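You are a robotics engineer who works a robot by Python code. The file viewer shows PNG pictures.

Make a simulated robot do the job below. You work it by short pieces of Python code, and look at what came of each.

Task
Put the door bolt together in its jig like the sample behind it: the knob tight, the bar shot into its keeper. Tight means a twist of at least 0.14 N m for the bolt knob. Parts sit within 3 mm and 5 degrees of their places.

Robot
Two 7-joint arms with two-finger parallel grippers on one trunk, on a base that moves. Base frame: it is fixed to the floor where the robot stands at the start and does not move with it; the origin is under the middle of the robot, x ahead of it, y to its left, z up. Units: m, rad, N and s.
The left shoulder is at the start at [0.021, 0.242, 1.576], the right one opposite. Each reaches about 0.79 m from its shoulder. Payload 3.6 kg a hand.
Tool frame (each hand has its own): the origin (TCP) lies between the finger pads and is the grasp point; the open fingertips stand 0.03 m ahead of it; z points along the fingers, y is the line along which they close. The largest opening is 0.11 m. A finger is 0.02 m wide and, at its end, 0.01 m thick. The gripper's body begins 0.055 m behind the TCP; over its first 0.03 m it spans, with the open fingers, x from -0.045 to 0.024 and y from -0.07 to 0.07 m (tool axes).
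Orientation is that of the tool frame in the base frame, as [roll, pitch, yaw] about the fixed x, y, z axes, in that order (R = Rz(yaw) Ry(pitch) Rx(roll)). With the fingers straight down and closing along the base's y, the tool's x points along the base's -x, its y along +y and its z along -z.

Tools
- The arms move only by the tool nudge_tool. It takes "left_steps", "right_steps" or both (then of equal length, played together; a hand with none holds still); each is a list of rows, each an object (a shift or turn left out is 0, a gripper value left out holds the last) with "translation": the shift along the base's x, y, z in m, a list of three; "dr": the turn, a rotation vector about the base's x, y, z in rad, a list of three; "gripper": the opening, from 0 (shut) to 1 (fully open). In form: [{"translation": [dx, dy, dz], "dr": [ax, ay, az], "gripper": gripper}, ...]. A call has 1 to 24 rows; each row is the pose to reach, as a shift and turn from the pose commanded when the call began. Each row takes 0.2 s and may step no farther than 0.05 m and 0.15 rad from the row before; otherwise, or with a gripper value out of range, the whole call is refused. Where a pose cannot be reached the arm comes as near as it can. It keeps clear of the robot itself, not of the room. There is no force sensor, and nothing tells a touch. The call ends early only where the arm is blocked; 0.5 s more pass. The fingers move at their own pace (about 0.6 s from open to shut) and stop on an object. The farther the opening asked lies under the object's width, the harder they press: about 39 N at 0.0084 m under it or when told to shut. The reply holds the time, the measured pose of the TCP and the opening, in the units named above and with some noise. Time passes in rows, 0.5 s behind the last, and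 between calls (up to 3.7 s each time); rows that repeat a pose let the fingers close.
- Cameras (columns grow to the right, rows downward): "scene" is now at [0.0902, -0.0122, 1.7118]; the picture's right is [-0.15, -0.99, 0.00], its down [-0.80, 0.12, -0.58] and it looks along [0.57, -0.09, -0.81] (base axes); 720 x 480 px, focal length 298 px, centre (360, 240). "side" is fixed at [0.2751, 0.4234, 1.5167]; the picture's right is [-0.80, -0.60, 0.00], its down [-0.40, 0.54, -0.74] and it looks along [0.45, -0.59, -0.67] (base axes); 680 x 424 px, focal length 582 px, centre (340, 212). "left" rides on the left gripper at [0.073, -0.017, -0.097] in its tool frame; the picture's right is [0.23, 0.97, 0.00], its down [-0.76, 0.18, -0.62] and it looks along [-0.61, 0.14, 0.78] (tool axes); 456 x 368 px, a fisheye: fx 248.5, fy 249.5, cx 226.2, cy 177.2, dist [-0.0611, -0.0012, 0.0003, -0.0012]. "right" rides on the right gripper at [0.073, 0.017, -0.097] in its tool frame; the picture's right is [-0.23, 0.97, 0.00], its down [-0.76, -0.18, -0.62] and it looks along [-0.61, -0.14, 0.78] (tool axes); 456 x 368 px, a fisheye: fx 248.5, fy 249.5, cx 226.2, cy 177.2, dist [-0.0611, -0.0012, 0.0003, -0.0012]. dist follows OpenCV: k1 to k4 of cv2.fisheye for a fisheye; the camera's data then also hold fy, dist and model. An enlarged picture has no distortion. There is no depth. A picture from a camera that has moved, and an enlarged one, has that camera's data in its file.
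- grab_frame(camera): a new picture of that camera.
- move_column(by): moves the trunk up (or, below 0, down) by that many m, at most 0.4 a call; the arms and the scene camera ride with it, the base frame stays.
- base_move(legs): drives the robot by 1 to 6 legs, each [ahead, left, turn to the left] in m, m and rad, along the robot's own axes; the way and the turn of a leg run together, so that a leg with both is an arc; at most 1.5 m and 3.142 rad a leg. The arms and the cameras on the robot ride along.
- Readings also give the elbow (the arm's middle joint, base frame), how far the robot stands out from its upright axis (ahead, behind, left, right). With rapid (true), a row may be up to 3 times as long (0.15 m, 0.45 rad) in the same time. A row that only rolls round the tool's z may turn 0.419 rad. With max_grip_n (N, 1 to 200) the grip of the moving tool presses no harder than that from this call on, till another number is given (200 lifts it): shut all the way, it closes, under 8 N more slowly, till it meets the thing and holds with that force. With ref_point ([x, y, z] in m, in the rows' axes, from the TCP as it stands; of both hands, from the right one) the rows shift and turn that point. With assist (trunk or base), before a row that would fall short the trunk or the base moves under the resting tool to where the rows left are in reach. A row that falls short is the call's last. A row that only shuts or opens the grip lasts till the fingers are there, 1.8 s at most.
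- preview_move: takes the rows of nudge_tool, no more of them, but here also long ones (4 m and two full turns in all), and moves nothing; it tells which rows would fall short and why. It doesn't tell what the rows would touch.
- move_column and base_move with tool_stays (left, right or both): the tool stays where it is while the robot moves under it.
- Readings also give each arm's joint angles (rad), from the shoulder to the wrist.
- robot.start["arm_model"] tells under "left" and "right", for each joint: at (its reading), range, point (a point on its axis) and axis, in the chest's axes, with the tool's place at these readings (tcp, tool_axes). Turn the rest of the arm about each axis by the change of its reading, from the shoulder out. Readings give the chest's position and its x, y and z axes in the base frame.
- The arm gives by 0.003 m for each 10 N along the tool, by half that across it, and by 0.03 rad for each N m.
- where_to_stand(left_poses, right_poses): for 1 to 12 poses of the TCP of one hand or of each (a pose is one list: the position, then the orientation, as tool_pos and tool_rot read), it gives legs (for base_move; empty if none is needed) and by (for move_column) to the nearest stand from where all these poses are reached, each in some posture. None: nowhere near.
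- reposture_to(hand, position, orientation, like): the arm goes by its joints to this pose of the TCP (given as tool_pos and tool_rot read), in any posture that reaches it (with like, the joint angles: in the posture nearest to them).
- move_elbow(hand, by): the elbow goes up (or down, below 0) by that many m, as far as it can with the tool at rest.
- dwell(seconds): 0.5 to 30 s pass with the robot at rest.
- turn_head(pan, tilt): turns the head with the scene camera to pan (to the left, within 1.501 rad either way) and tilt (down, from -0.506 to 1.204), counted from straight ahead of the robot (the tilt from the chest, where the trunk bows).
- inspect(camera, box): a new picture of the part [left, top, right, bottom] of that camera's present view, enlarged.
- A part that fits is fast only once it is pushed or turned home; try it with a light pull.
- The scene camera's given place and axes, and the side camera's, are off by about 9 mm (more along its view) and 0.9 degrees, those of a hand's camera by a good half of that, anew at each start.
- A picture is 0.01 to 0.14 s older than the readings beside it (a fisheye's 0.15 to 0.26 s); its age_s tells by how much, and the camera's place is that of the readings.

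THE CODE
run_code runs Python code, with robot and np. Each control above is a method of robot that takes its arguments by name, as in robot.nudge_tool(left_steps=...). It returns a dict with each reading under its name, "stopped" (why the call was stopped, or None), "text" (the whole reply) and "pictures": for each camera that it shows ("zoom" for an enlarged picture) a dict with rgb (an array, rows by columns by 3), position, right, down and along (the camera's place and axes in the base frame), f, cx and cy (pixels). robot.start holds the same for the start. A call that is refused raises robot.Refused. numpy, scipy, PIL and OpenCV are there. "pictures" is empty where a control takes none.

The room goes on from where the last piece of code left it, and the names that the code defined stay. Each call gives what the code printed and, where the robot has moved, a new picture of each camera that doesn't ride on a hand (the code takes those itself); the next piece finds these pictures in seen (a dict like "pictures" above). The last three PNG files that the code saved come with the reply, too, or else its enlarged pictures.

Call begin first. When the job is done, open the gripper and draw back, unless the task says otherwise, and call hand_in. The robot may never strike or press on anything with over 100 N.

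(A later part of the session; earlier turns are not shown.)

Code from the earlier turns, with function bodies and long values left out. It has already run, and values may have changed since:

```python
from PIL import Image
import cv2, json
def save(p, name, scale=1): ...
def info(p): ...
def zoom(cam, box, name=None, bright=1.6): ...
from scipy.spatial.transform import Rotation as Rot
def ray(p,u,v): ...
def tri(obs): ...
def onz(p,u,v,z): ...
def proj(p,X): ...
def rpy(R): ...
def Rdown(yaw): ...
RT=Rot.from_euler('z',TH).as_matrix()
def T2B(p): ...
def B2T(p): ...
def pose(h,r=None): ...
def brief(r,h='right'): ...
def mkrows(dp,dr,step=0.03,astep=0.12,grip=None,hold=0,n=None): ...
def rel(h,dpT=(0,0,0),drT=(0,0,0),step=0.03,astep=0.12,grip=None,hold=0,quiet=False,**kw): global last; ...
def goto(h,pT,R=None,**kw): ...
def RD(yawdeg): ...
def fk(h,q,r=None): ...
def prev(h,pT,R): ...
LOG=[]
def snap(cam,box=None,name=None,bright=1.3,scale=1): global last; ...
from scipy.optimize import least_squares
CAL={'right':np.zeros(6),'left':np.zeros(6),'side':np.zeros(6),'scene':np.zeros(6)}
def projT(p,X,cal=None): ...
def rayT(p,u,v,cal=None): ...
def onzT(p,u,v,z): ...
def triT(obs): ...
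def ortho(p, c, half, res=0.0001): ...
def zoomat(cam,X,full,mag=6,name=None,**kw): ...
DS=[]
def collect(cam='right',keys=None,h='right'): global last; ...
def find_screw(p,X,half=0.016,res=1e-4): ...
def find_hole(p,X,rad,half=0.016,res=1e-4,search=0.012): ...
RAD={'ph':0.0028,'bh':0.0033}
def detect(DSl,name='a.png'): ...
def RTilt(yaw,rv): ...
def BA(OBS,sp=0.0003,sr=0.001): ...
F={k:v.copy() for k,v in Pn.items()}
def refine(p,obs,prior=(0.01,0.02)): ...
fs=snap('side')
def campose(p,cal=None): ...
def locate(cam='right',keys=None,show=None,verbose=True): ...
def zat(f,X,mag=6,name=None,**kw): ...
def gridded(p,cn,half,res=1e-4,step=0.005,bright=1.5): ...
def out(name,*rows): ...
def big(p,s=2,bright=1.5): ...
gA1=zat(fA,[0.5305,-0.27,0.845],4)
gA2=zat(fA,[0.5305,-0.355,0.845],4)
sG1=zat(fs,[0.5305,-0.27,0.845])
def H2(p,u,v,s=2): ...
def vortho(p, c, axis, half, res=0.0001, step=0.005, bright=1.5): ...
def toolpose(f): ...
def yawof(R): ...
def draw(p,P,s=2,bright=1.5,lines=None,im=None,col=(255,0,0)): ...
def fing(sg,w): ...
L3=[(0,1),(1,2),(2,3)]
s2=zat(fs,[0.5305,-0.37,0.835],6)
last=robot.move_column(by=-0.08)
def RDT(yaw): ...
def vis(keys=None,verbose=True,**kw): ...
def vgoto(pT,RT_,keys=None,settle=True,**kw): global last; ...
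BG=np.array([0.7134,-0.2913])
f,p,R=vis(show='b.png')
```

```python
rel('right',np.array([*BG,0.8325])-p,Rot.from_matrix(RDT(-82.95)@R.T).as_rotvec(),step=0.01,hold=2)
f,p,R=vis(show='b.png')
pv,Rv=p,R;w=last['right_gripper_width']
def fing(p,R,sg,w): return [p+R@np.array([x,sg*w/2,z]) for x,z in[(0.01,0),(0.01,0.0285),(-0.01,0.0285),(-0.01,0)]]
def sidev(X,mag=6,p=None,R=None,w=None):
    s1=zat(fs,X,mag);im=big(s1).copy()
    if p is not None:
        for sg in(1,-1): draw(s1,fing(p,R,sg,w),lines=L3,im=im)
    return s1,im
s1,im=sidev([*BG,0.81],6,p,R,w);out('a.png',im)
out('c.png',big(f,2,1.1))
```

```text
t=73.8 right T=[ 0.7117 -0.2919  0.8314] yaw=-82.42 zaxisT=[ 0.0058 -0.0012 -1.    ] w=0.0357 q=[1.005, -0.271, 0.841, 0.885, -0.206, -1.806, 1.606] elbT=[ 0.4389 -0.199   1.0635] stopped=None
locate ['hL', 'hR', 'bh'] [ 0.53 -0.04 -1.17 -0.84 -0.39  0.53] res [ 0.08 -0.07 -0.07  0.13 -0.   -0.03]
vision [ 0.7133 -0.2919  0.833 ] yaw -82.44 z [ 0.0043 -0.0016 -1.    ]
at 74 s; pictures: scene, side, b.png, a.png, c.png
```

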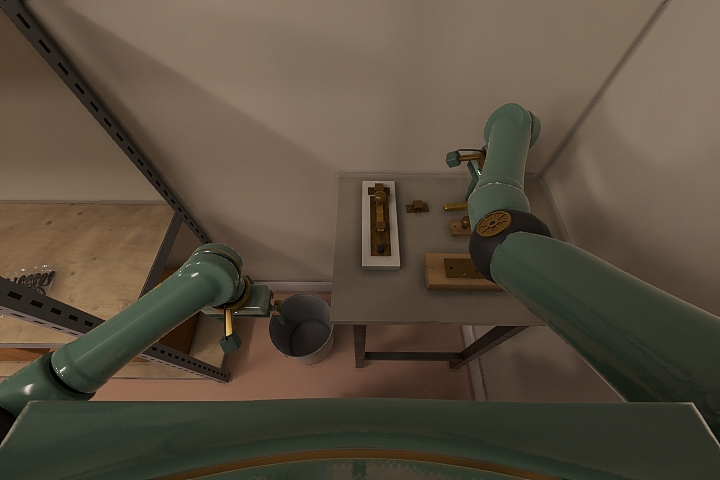

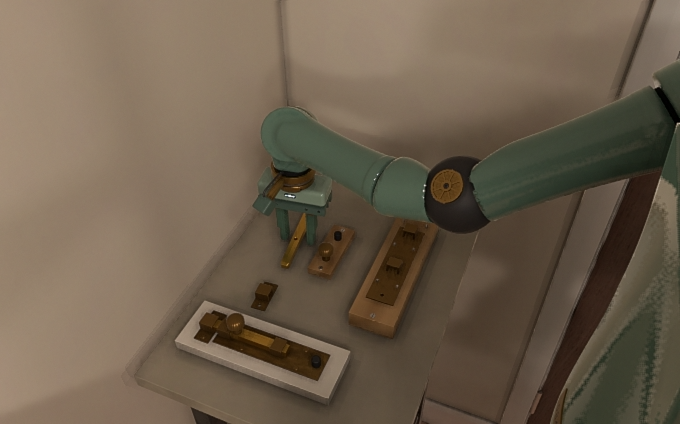

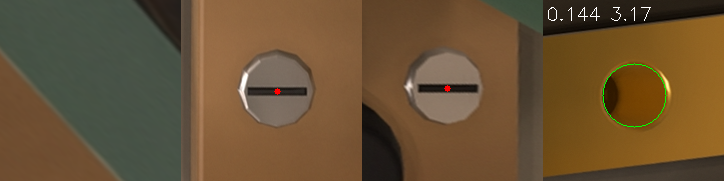

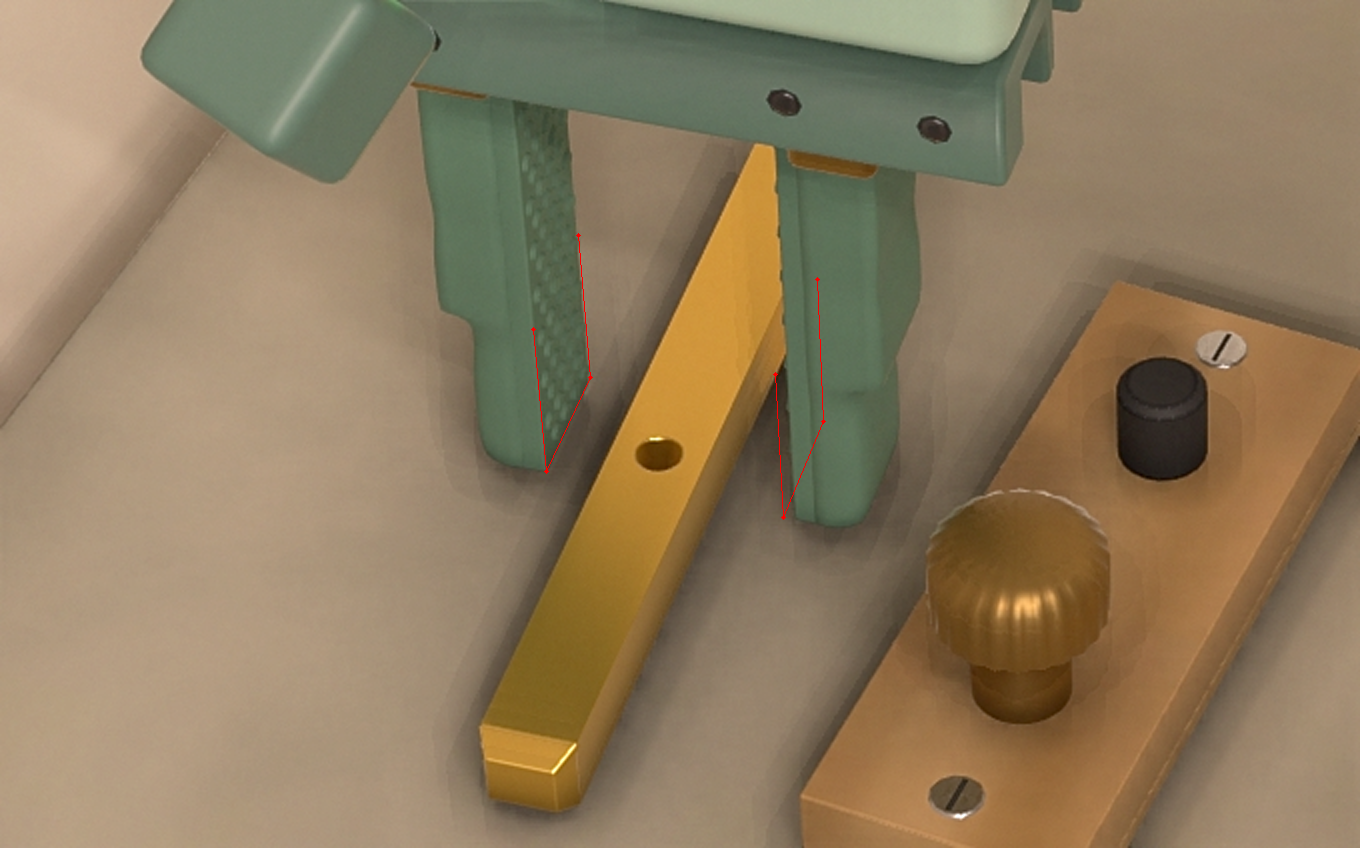

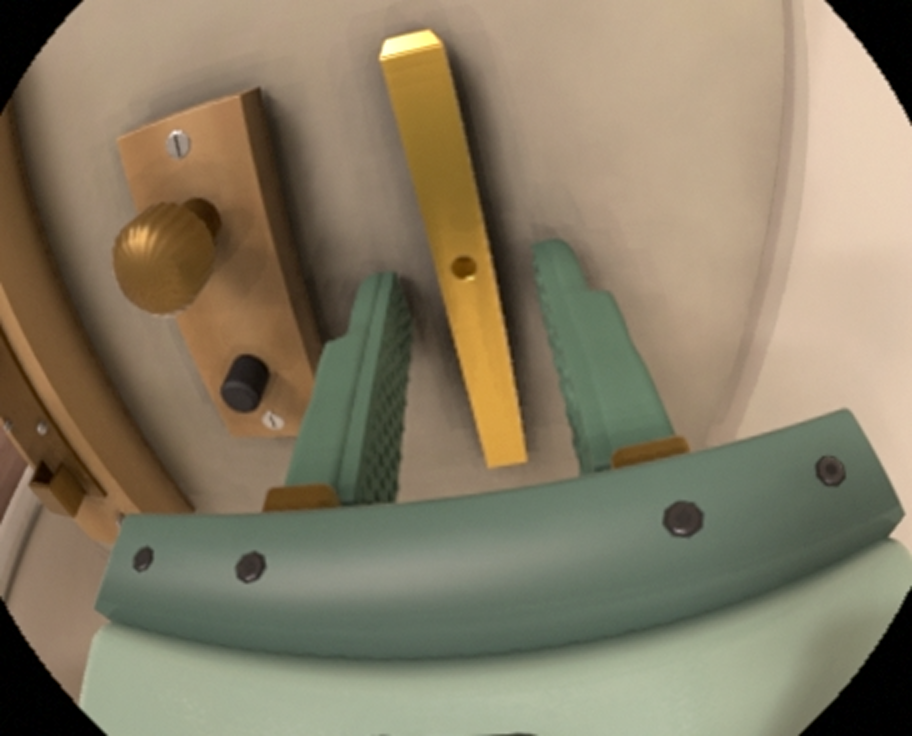

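```python
def grip(g,h='right',n=None,hold=3):
    global last
    kw={} if n is None else {'max_grip_n':n}
    last=robot.nudge_tool(**{h+'_steps':[{'gripper':float(g)}]*hold},**kw);brief(last,h)
grip(0,n=40)
F0=dict(F);del F['bh']
f,p,R=vis()
fG,pG,RG=f,p,R
zn=zat(f,[0.705,-0.225,0.8127],5);zh=zat(f,F0['bh'],5)
out('a.png',gridded(zn,[0.706,-0.235,0.8127],(0.015,0.02),res=0.5e-4),gridded(zh,[0.712,-0.281,0.8127],(0.015,0.02),res=0.5e-4))
s1,im=sidev([*BG,0.81],6,p,R,last['right_gripper_width']);out('b.png',im)
```

```text
t=75.2 right T=[ 0.7122 -0.2918  0.8317] yaw=-82.48 zaxisT=[ 0.0036  0.0005 -1.    ] w=0.0136 q=[1.007, -0.269, 0.843, 0.881, -0.206, -1.806, 1.607] elbT=[ 0.4392 -0.2017  1.0626] stopped=None
locate ['hL', 'hR'] [ 0.13 -0.28 -0.59 -0.46 -0.53  0.77] res [ 0.07 -0.06 -0.08  0.06]
vision [ 0.7132 -0.2919  0.8327] yaw -82.47 z [ 0.0037 -0.001  -1.    ]
at 75 s; pictures: scene, side, a.png, b.png
```

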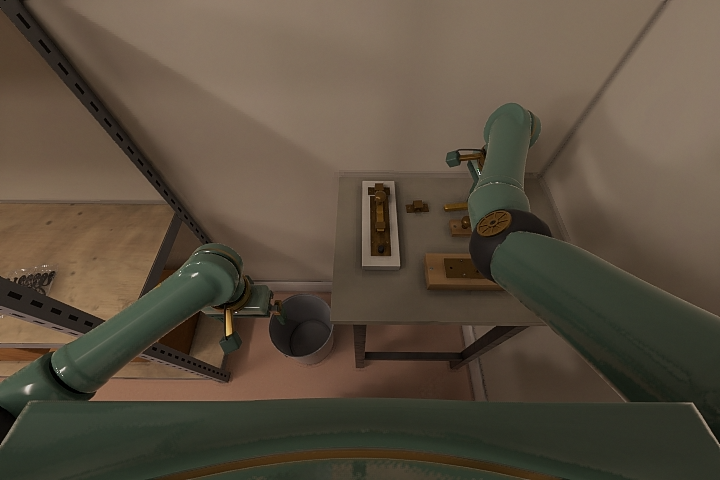

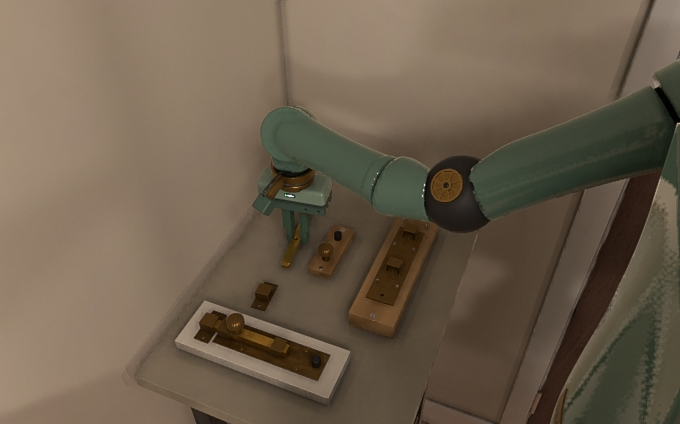

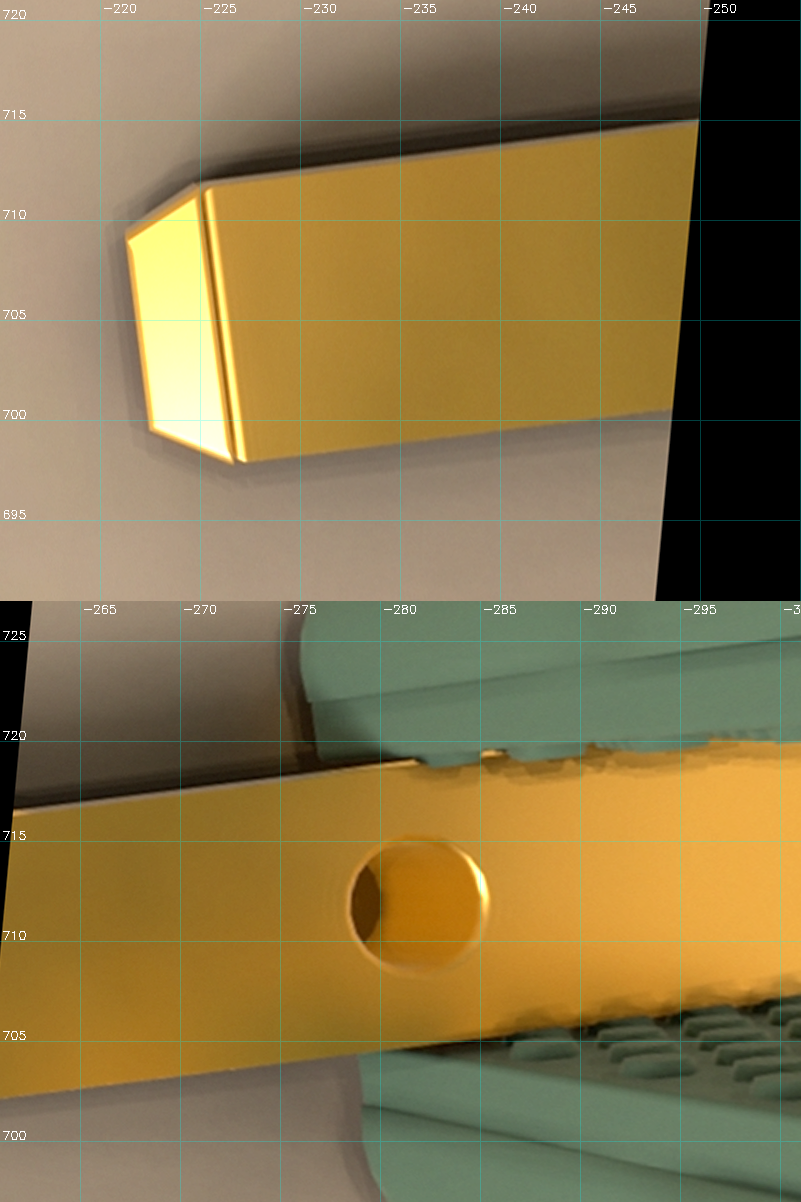

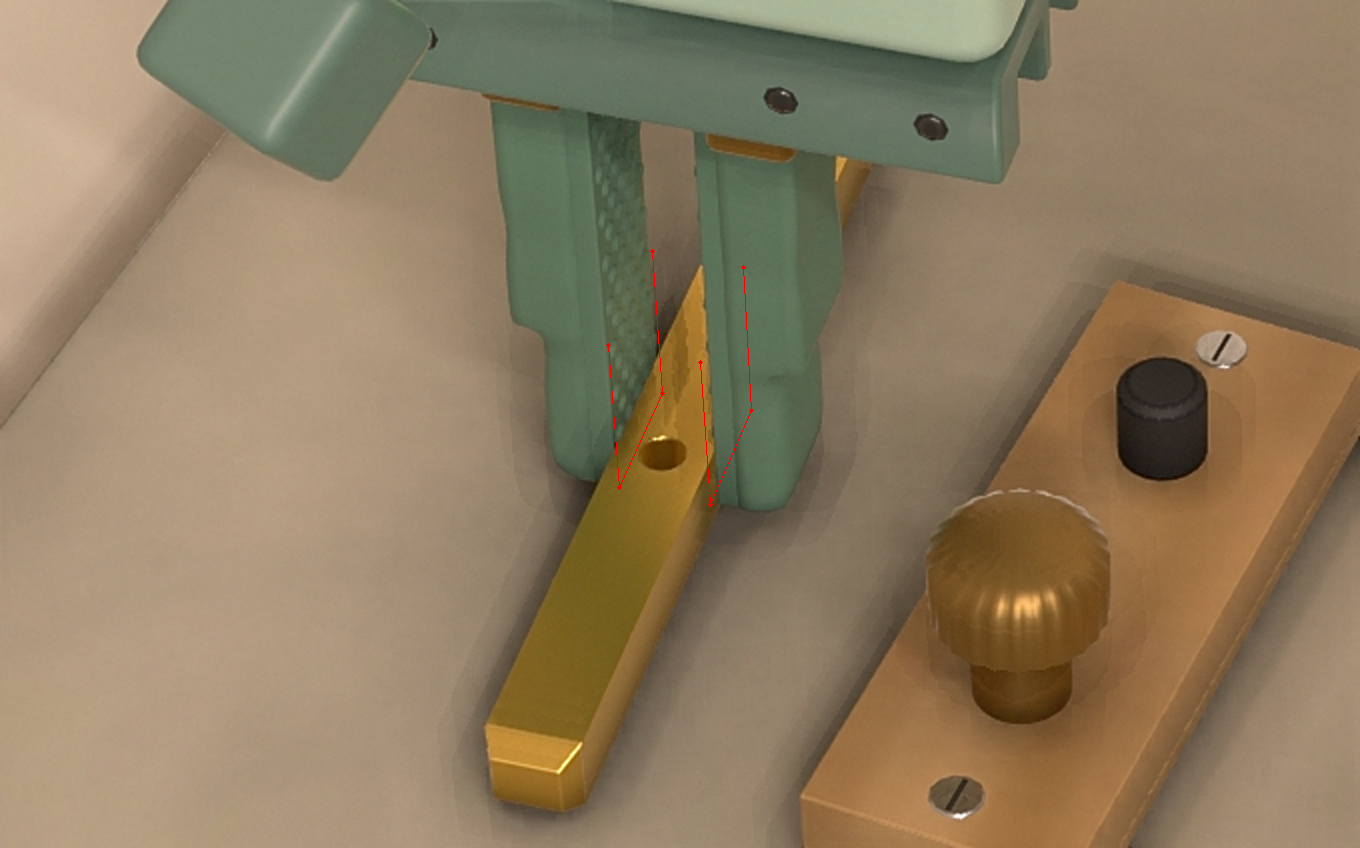

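```python
hb=np.array([0.7118,-0.2819,0.8127]);nb=np.array([0.7049,-0.2257,0.8127])
ex=(nb-hb)/np.linalg.norm(nb-hb);Rb=np.array([ex,np.cross([0,0,1],ex),[0,0,1]]).T
bar_o=RG.T@(hb-pG);bar_R=RG.T@Rb;print(bar_o,bar_R)
rel('right',[0,0,0.065],step=0.015)
rel('right',[-0.07,0.02,0.01])
last=robot.move_column(by=0.165);brief(last);brief(last,'left')
goto('right',[0.56,-0.20,0.94],RD(0))
goto('right',[0.5308,-0.175,0.90],RD(89.7),hold=2)
f,p,R=vis(show='b.png')
out('a.png',big(f,2,1.1))
```

```text
[ 0.0101 -0.0002  0.0199] [[ 1.      0.0092 -0.0015]
 [ 0.0093 -1.      0.0035]
 [-0.0014 -0.0035 -1.    ]]
t=76.6 right T=[ 0.7132 -0.2932  0.8972] yaw=-82.48 zaxisT=[ 0.0049 -0.0024 -1.    ] w=0.0136 q=[1.082, -0.36, 0.897, 1.075, -0.216, -2.007, 1.607] elbT=[ 0.4478 -0.1746  1.0859] stopped=None
t=78.5 right T=[ 0.6432 -0.2701  0.9081] yaw=-82.48 zaxisT=[ 0.0071 -0.0031 -1.    ] w=0.0136 q=[0.705, -0.276, 0.356, 1.518, 0.627, -2.632, 2.169] elbT=[ 0.3815 -0.1875  1.0038] stopped=None
t=81.1 right T=[ 0.6437 -0.271   1.0724] yaw=-82.48 zaxisT=[ 0.0049 -0.0024 -1.    ] w=0.0136 q=[0.698, -0.208, 0.316, 1.36, 0.63, -2.538, 2.176] elbT=[ 0.3713 -0.2065  1.1826] stopped=None
t=81.1 left T=[0.4481 0.2009 0.9427] yaw=0.03 zaxisT=[-0.001   0.0006 -1.    ] w=0.1099 q=[0.339, 0.721, -0.906, 1.901, 1.265, -1.84, 1.466] elbT=[0.2531 0.412  1.1723] stopped=None
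t=84.0 right T=[ 0.5585 -0.2012  0.9404] yaw=-0.54 zaxisT=[-0.008  -0.0005 -1.    ] w=0.0136 q=[0.333, 0.065, -0.281, 1.436, 0.887, -2.136, 1.019] elbT=[ 0.2806 -0.2738  1.1167] stopped=None
t=87.3 right T=[ 0.5317 -0.1757  0.8999] yaw=89.99 zaxisT=[-0.0036  0.001  -1.    ] w=0.0136 q=[0.393, 0.274, -0.705, 1.403, 1.035, -1.861, -0.374] elbT=[ 0.2927 -0.3299  1.1285] stopped=None
locate ['hL'] [-0.95  0.85 -0.21 -0.38 -0.6  -0.59] res [-0.02  0.02]
vision [ 0.532  -0.1748  0.9007] yaw 90.06 z [-0.004 -0.001 -1.   ]
at 87 s; pictures: scene, side, b.png, a.png
```

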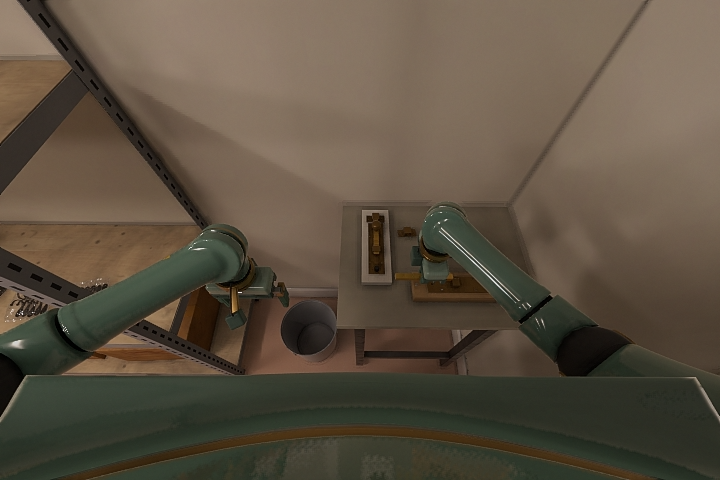

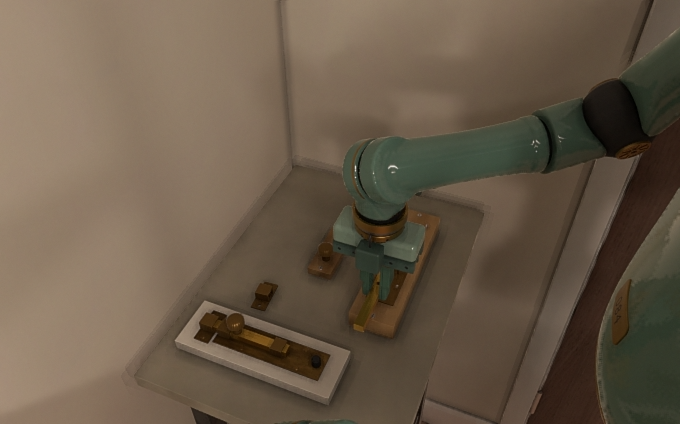

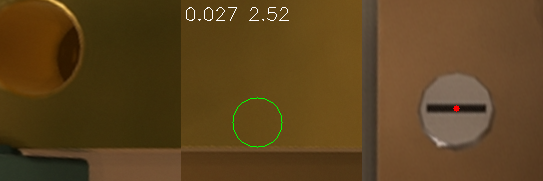

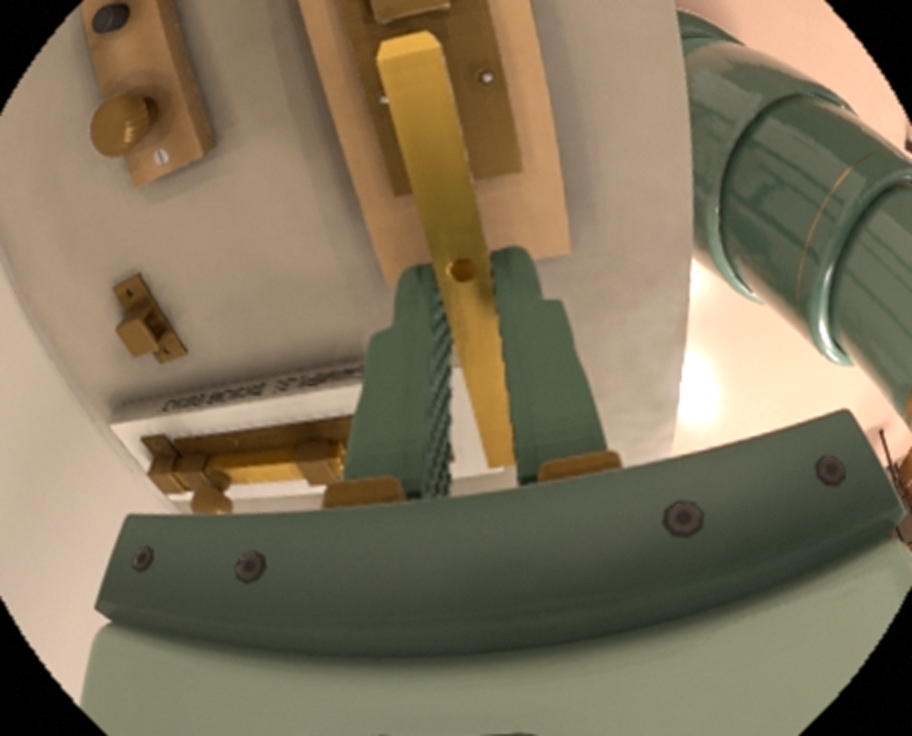

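```python
rel('right',[0.5309-p[0],0,0.870-p[2]],Rot.from_matrix((Rot.from_euler('z',np.radians(-90.29)).as_matrix()@bar_R.T)@R.T).as_rotvec(),step=0.01,hold=2)
PIN={'p1':[0.5468,-0.2267,0.8387],'p2':[0.5147,-0.2268,0.8387],'p3':[0.5464,-0.3114,0.8387],'p4':[0.5143,-0.3116,0.8387],'k1':[0.5499,-0.3719,0.8390],'k2':[0.5100,-0.3720,0.8390]}
def find_tip(p,X,half=0.0045,res=0.5e-4,search=0.003):
    im,back=ortho(p,X,half,res);g=np.log(cv2.GaussianBlur(im[...,2].astype(np.float32),(0,0),1.5)+10)
    gx=cv2.Sobel(g,cv2.CV_32F,1,0);gy=cv2.Sobel(g,cv2.CV_32F,0,1)
    mag=np.hypot(gx,gy);s=np.minimum(mag,0.3)/(mag+1e-6);gx*=s;gy*=s
    best=(-1,)
    for rr in np.arange(0.00075,0.00106,0.00005)/res:
        n=int(rr+5);I,J=np.mgrid[-n:n+1,-n:n+1];d=np.hypot(I,J)+1e-6
        ring=np.exp(-(d-rr)**2/4);ring/=ring.sum()
        sc=-(cv2.filter2D(gx,-1,(ring*J/d).astype(np.float32))+cv2.filter2D(gy,-1,(ring*I/d).astype(np.float32)))
        I,J=np.indices(sc.shape);sc[np.hypot(I-sc.shape[0]//2,J-sc.shape[1]//2)*res>search]=0
        i,j=np.unravel_index(sc.argmax(),sc.shape)
        if sc[i,j]>best[0]: best=(sc[i,j],j,i,rr)
    im=im.copy();ok=best[0]>0.11 and im[best[2],best[1],2]/(im[best[2],best[1],:2].max()+1.)>0.6
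    cv2.circle(im,(int(best[1]),int(best[2])),int(round(best[3])),(0,255,0) if ok else (255,0,0),1)
    cv2.putText(im,f'{best[0]:.3f} {best[3]*res*1e3:.2f}',(3,20),0,0.6,(255,255,255),1)
    return (back(best[1],best[2]) if ok else None),im
# pin tips from the stored views
cand=[z for d in DS for z in d['z'].values()]+[gA1,gA2,sG1,s2,LOG[[q['id'] for q in LOG if q['cam']=='side' and q['f']>2500 and q['f']<3000][-1]]]
rows=[]
for k,X in PIN.items():
    obs=[];ims=[]
    for z in cand:
        u,v=projT(z,X);H,W=z['rgb'].shape[:2]
        if 15<u<W-15 and 15<v<H-15:
            Y,im=find_tip(z,X,search=0.0015);ims.append(cv2.resize(im,(120,120)))
            if Y is not None: obs.append((z,*projT(z,Y)))
    rows.append(np.hstack(ims[:14]))
    if len(obs)>=2:
        Y,e=triT(obs);print(k,Y,(e*1e3).round(2))
out('a.png',*rows)
```

```text
t=88.9 right T=[ 0.53   -0.1742  0.8696] yaw=90.22 zaxisT=[-0.0006  0.004  -1.    ] w=0.0136 q=[0.393, 0.257, -0.735, 1.293, 0.965, -1.714, -0.457] elbT=[ 0.2902 -0.3224  1.1284] stopped=None
p1 [ 0.5467 -0.227   0.8381] [0.07 0.09 0.15 0.06 0.14 0.14 0.17 0.21 0.09 0.02 0.09 0.13 0.03]
p2 [ 0.5148 -0.2268  0.8381] [0.07 0.07 0.17 0.14 0.03 0.09 0.1  0.05 0.03 0.07 0.07 0.06]
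p3 [ 0.5461 -0.3111  0.8394] [0.14 0.11 0.05 0.08]
p4 [ 0.5142 -0.3112  0.8391] [0.23 0.09 0.2  0.07]
k1 [ 0.55   -0.3727  0.8384] [0.17 0.16 0.16 0.2  0.16 0.15 0.13 0.1  0.15 0.1  0.17 0.04 0.07 0.15 0.43 0.36]
k2 [ 0.5101 -0.3723  0.8383] [0.02 0.08 0.15 0.04 0.09 0.14 0.41 0.05 0.14 0.1  0.1  0.26 0.25]
at 89 s; pictures: scene, side, a.png
```

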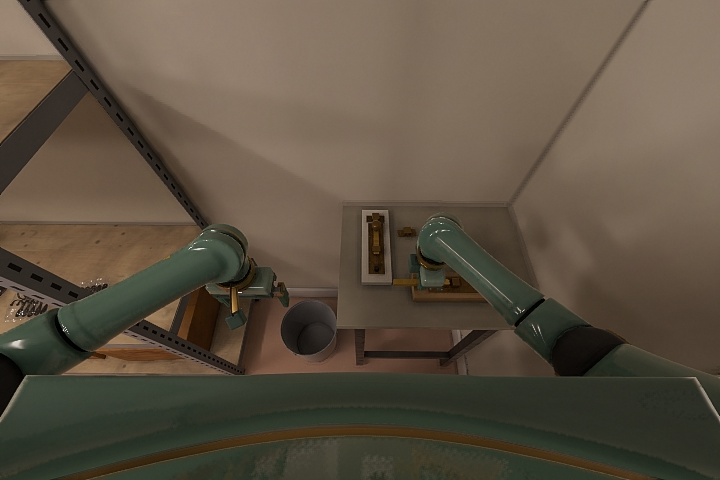

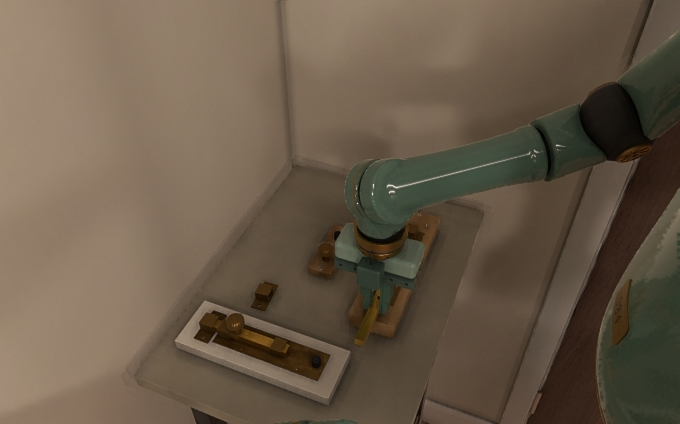

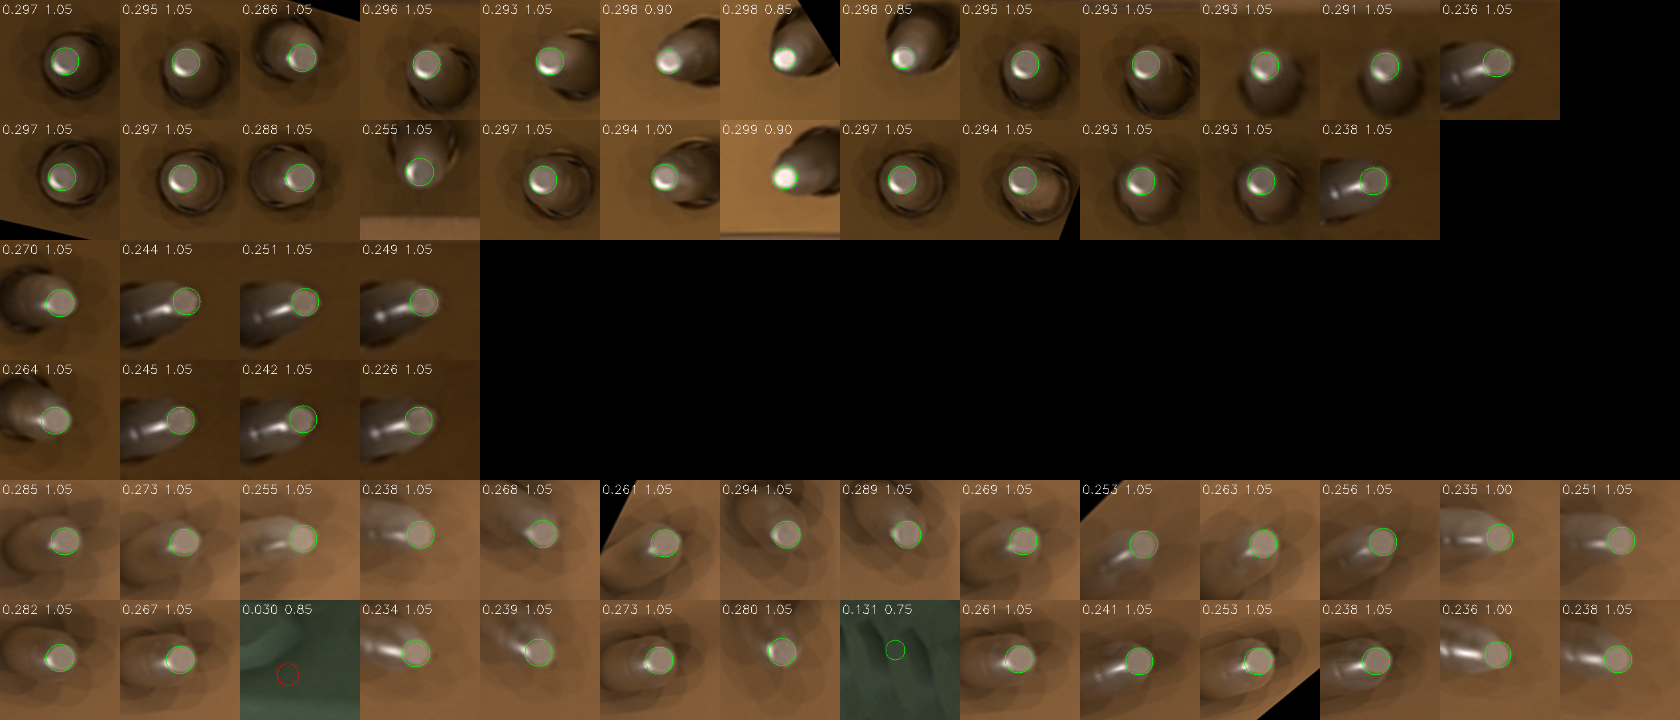

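```python
PIN={'p1':[0.5467,-0.2270,0.8382],'p2':[0.5148,-0.2268,0.8382],'p3':[0.5464,-0.3119,0.8382],'p4':[0.5145,-0.3118,0.8382],'k1':[0.5500,-0.3727,0.8383],'k2':[0.5101,-0.3724,0.8383]}
F.update({k:np.array(v) for k,v in PIN.items()})
def findany(k,z):
    if k in PIN:
        X,im=find_tip(z,F[k])
        if X is not None:
            u,v=projT(z,X).round().astype(int);H,W=z['rgb'].shape[:2]
            if not(0<=u<W and 0<=v<H) or int(z['rgb'][v,u,0])<int(z['rgb'][v,u,1])-3: X=None
        return X,im
    return find_hole(z,F[k],RAD[k],half=0.009,search=0.004) if k in RAD else find_screw(z,F[k],half=0.009)
def locate(cam='right',keys=None,show=None,verbose=True,prior=(0.0006,0.0012)):
    f=snap(cam);obs=[];ims=[];used=[]
    for k in (keys or F):
        z=zoomat(cam,F[k],f)
        if z is None: continue
        X,im=findany(k,z);ims.append(im)
        if X is not None and np.linalg.norm(X-F[k])<0.004: obs.append((F[k],z,projT(z,X)));used.append(k)
    c0=CAL[cam]
    def res(c):
        out=[]
        for X,z,uv in obs:
            o,R=campose(z,c);out+=list((projT(z,X,c)-uv)/z['f']*np.linalg.norm(X-o)/0.00012)
        return np.r_[out,(c-c0)[:3]/prior[0],(c-c0)[3:]/prior[1]]
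    s=least_squares(res,c0,x_scale=1e-3,loss='soft_l1',f_scale=2)
    if verbose: print('locate',used,((s.x-c0)*1e3).round(2),'res',(s.fun[:-6]*0.12).round(2))
    f['cal']=s.x
    if show and ims: Image.fromarray(np.hstack(ims)).save(show)
    return f
def barstate(p,R):
    o=p+R@bar_o;Rw=R@bar_R
    print('bar hole top',o,'nose top',o+Rw@[0.06,0,0],'tail top',o+Rw@[-0.08,0,0],'roll',Rw[2,1]);return o,Rw
f,p,R=vis(show='b.png');o,Rw=barstate(p,R)
zn=zat(f,o+Rw@[0.06,0,0],4)
out('a.png',[gridded(zn,[0.5307,-0.243,o[2]],(0.02,0.02),res=0.5e-4)])
fsc=snap('scene');zs=zoomat('scene',[0.53,-0.21,0.845],fsc,6);out('c.png',big(zs))
```

```text
locate ['hL', 'p1', 'p2'] [-1.88  0.18 -0.33 -0.04 -0.59 -0.41] res [-0.01  0.01 -0.01 -0.   -0.01 -0.  ]
vision [ 0.5303 -0.1741  0.8698] yaw 90.24 z [-0.0012  0.004  -1.    ]
bar hole top [ 0.5305 -0.1842  0.8498] nose top [ 0.5302 -0.2441  0.8496] tail top [ 0.5309 -0.1042  0.85  ] roll 0.002319280148418333
at 89 s; pictures: b.png, a.png, c.png
```

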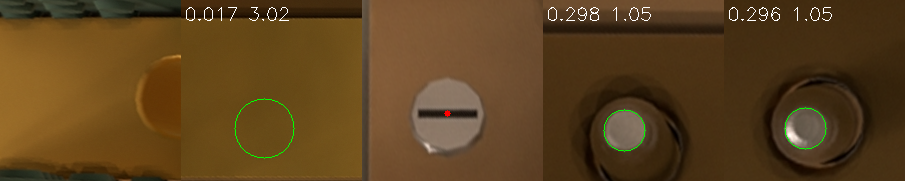

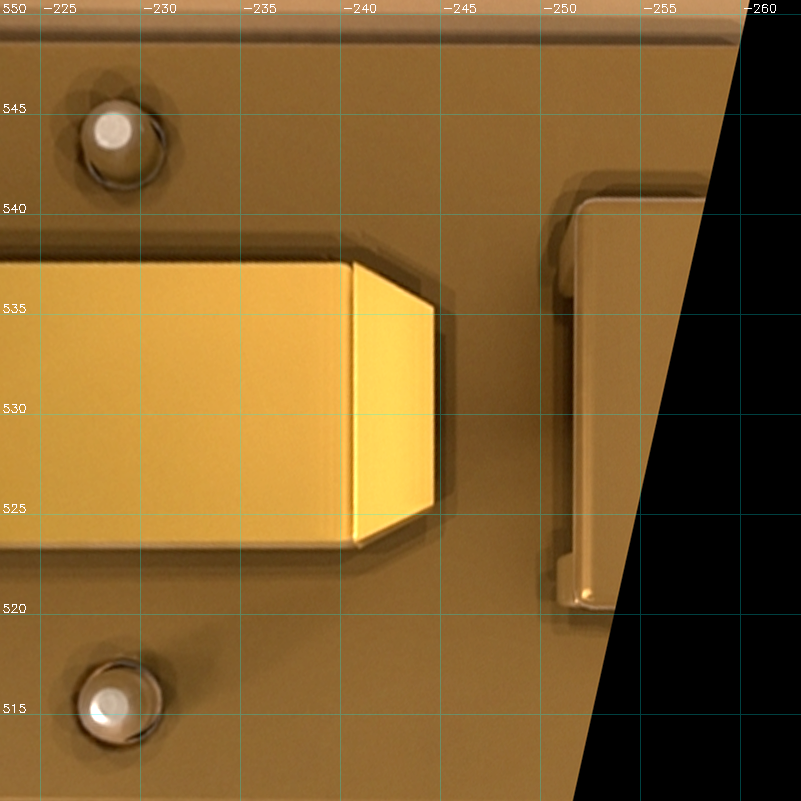

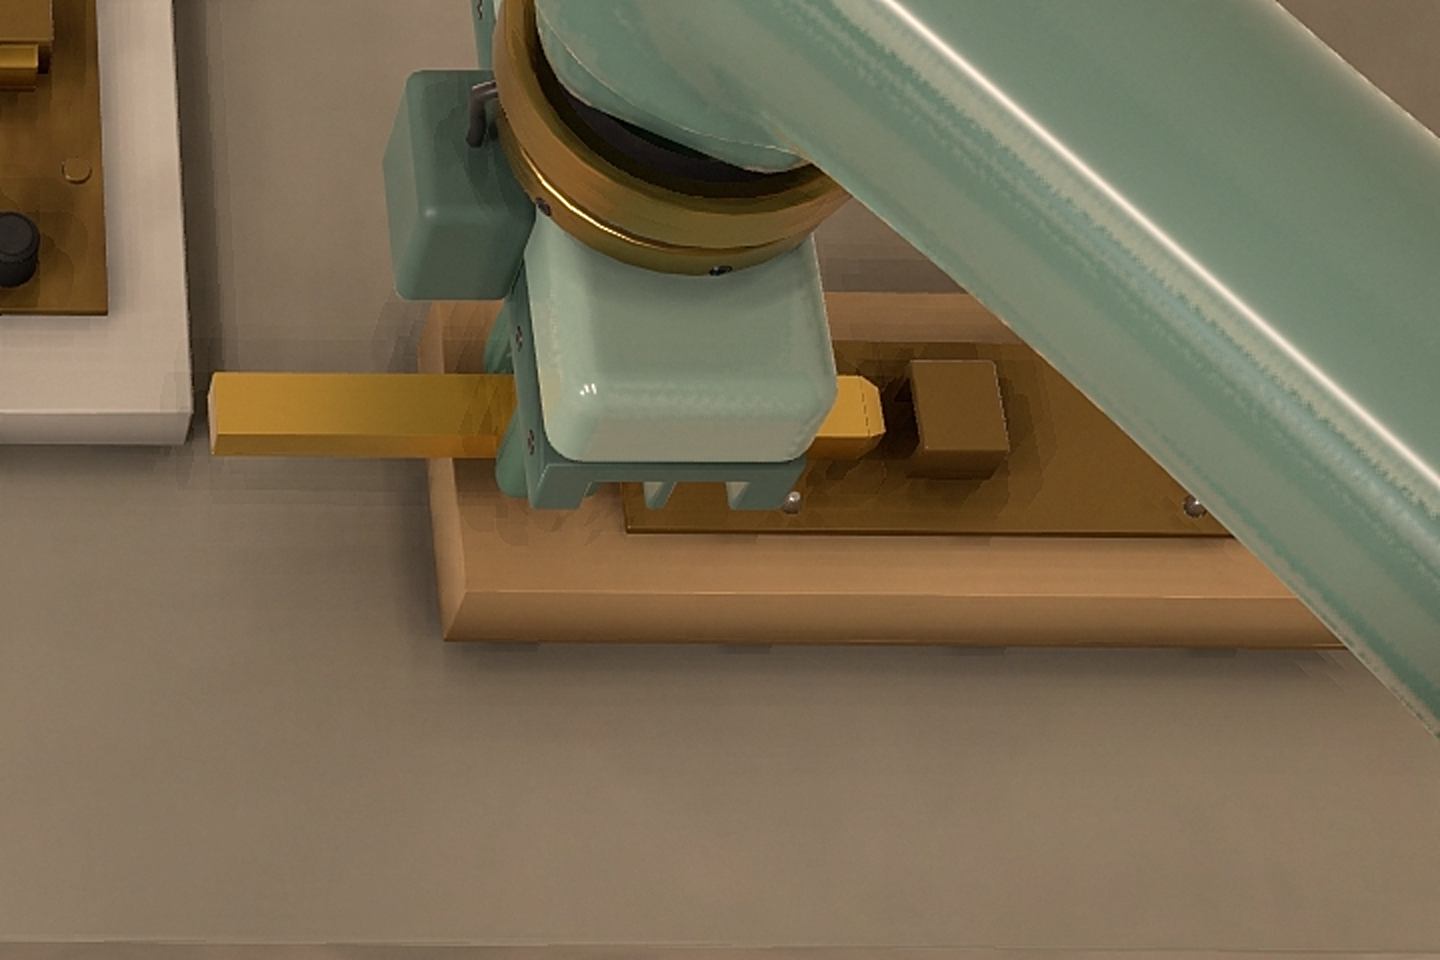

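```python
def barpts(o,Rw): return [o+Rw@np.array(x) for x in [(0.0566,0.007,0),(0.0566,-0.007,0),(-0.080,-0.007,0),(-0.080,0.007,0),(-0.080,0.007,-0.0113),(-0.080,-0.007,-0.0113)]]
BL=[(0,1),(1,2),(2,3),(3,0),(3,4),(4,5),(5,2)]
s1=zat(fs,[0.531,-0.14,0.845],6);out('a.png',draw(s1,barpts(o,Rw),lines=BL))
z_a=zat(f,o+Rw@[0.055,0,0],6);z_b=zat(f,o+Rw@[-0.07,0,0],6)
out('b.png',[draw(z_a,barpts(o,Rw),lines=BL),draw(z_b,barpts(o,Rw),lines=BL)])
out('c.png',[big(fG,2,1.1)[:500,300:620],big(f,2,1.1)[:500,300:620]])
```

```text
at 89 s; pictures: a.png, b.png, c.png
```

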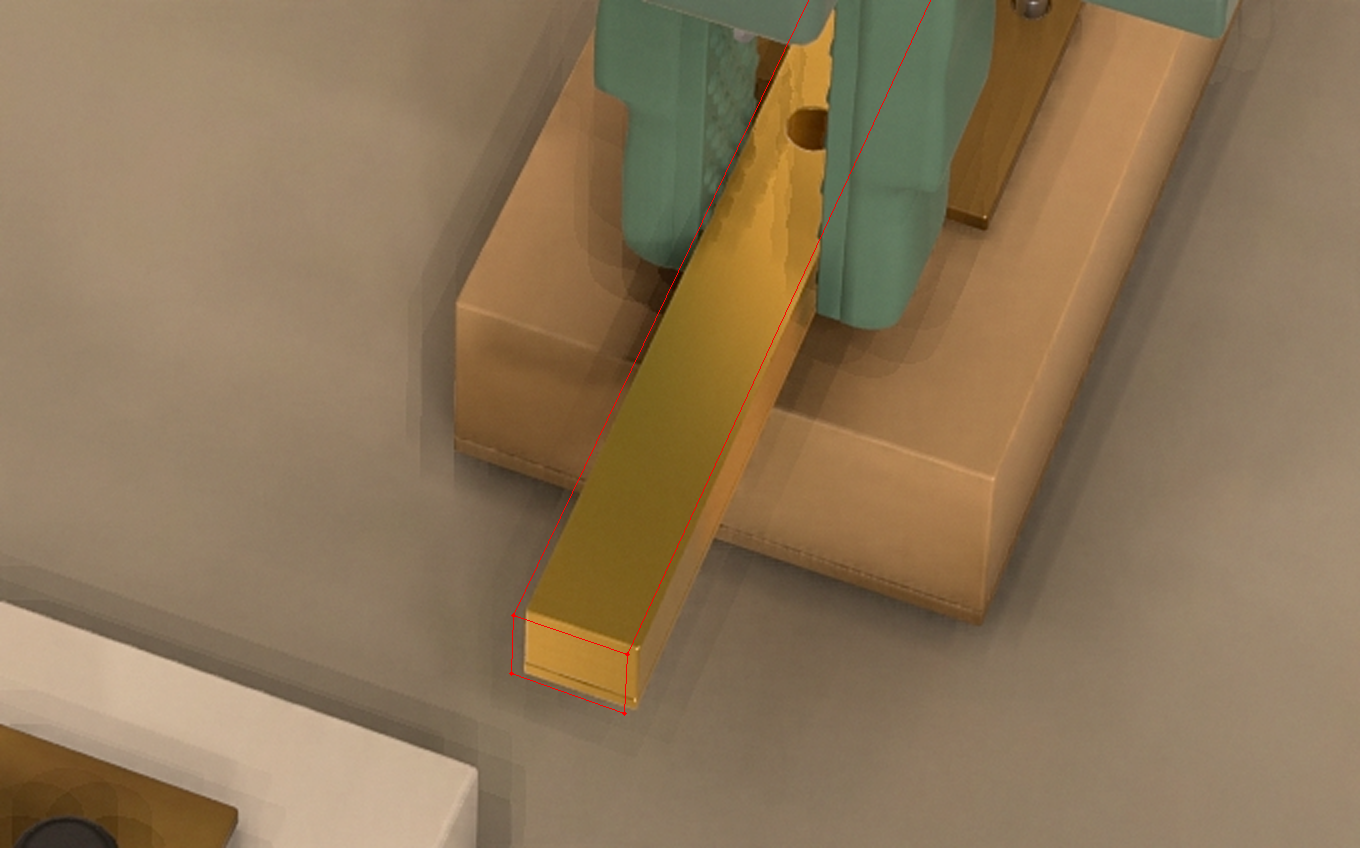

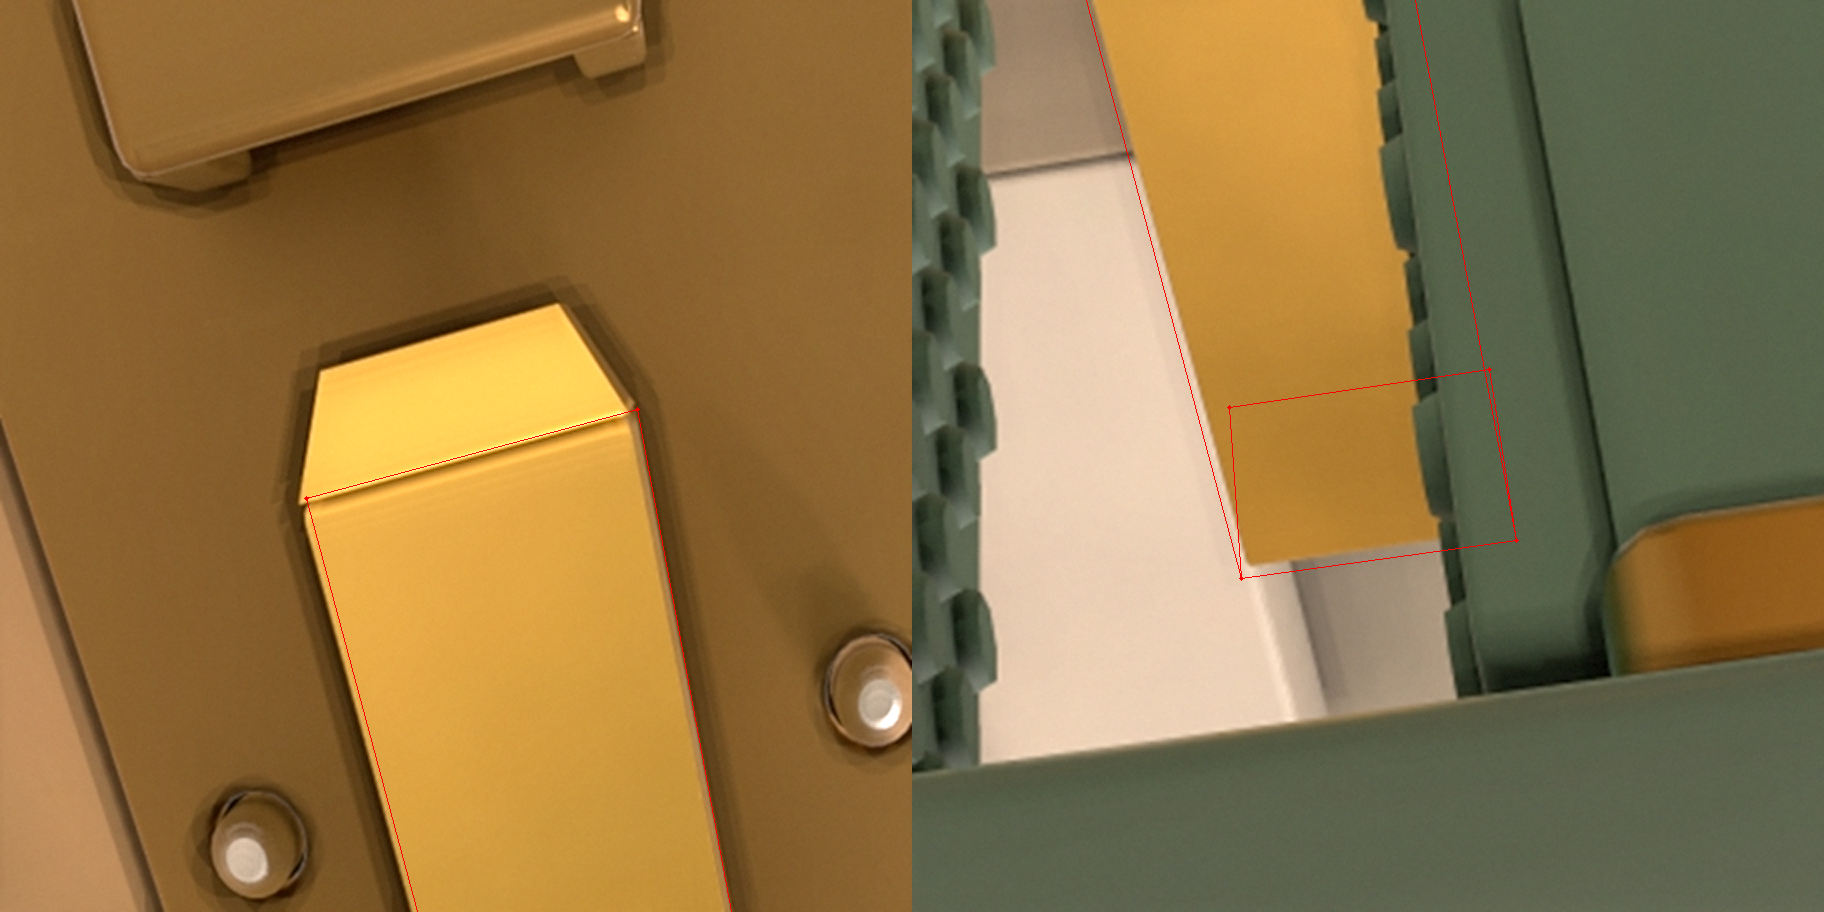

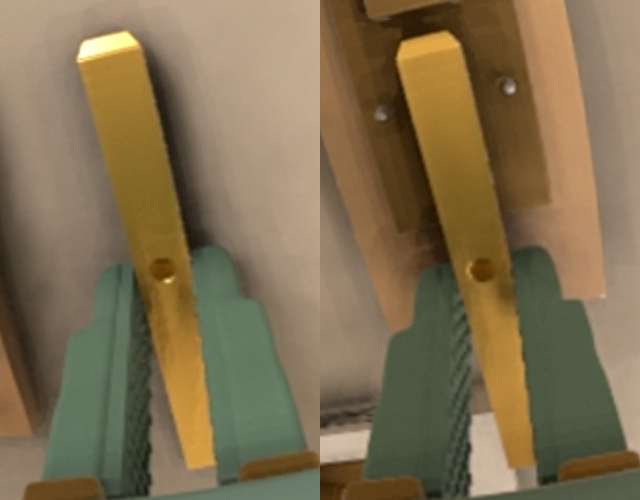

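```python
rel('right',[0.0002,0,-0.0042],step=0.002,hold=2)
f,p,R=vis();o,Rw=barstate(p,R)
```

```text
t=90.0 right T=[ 0.5303 -0.1754  0.867 ] yaw=90.22 zaxisT=[-0.0006  0.004  -1.    ] w=0.0136 q=[0.396, 0.253, -0.738, 1.276, 0.958, -1.698, -0.469] elbT=[ 0.2888 -0.3209  1.1259] stopped=None
locate ['hL', 'p1', 'p2'] [-1.06 -0.72 -1.45  0.44 -0.39 -0.33] res [-0.    0.01 -0.05 -0.01  0.03 -0.03]
vision [ 0.5306 -0.1744  0.8663] yaw 90.22 z [-0.0008  0.0039 -1.    ]
bar hole top [ 0.5308 -0.1844  0.8463] nose top [ 0.5304 -0.2444  0.8461] tail top [ 0.5312 -0.1044  0.8465] roll 0.0026859570300492236
at 90 s; pictures: scene, side, 275_zoom.png, 276_zoom.png, 277_zoom.png
```

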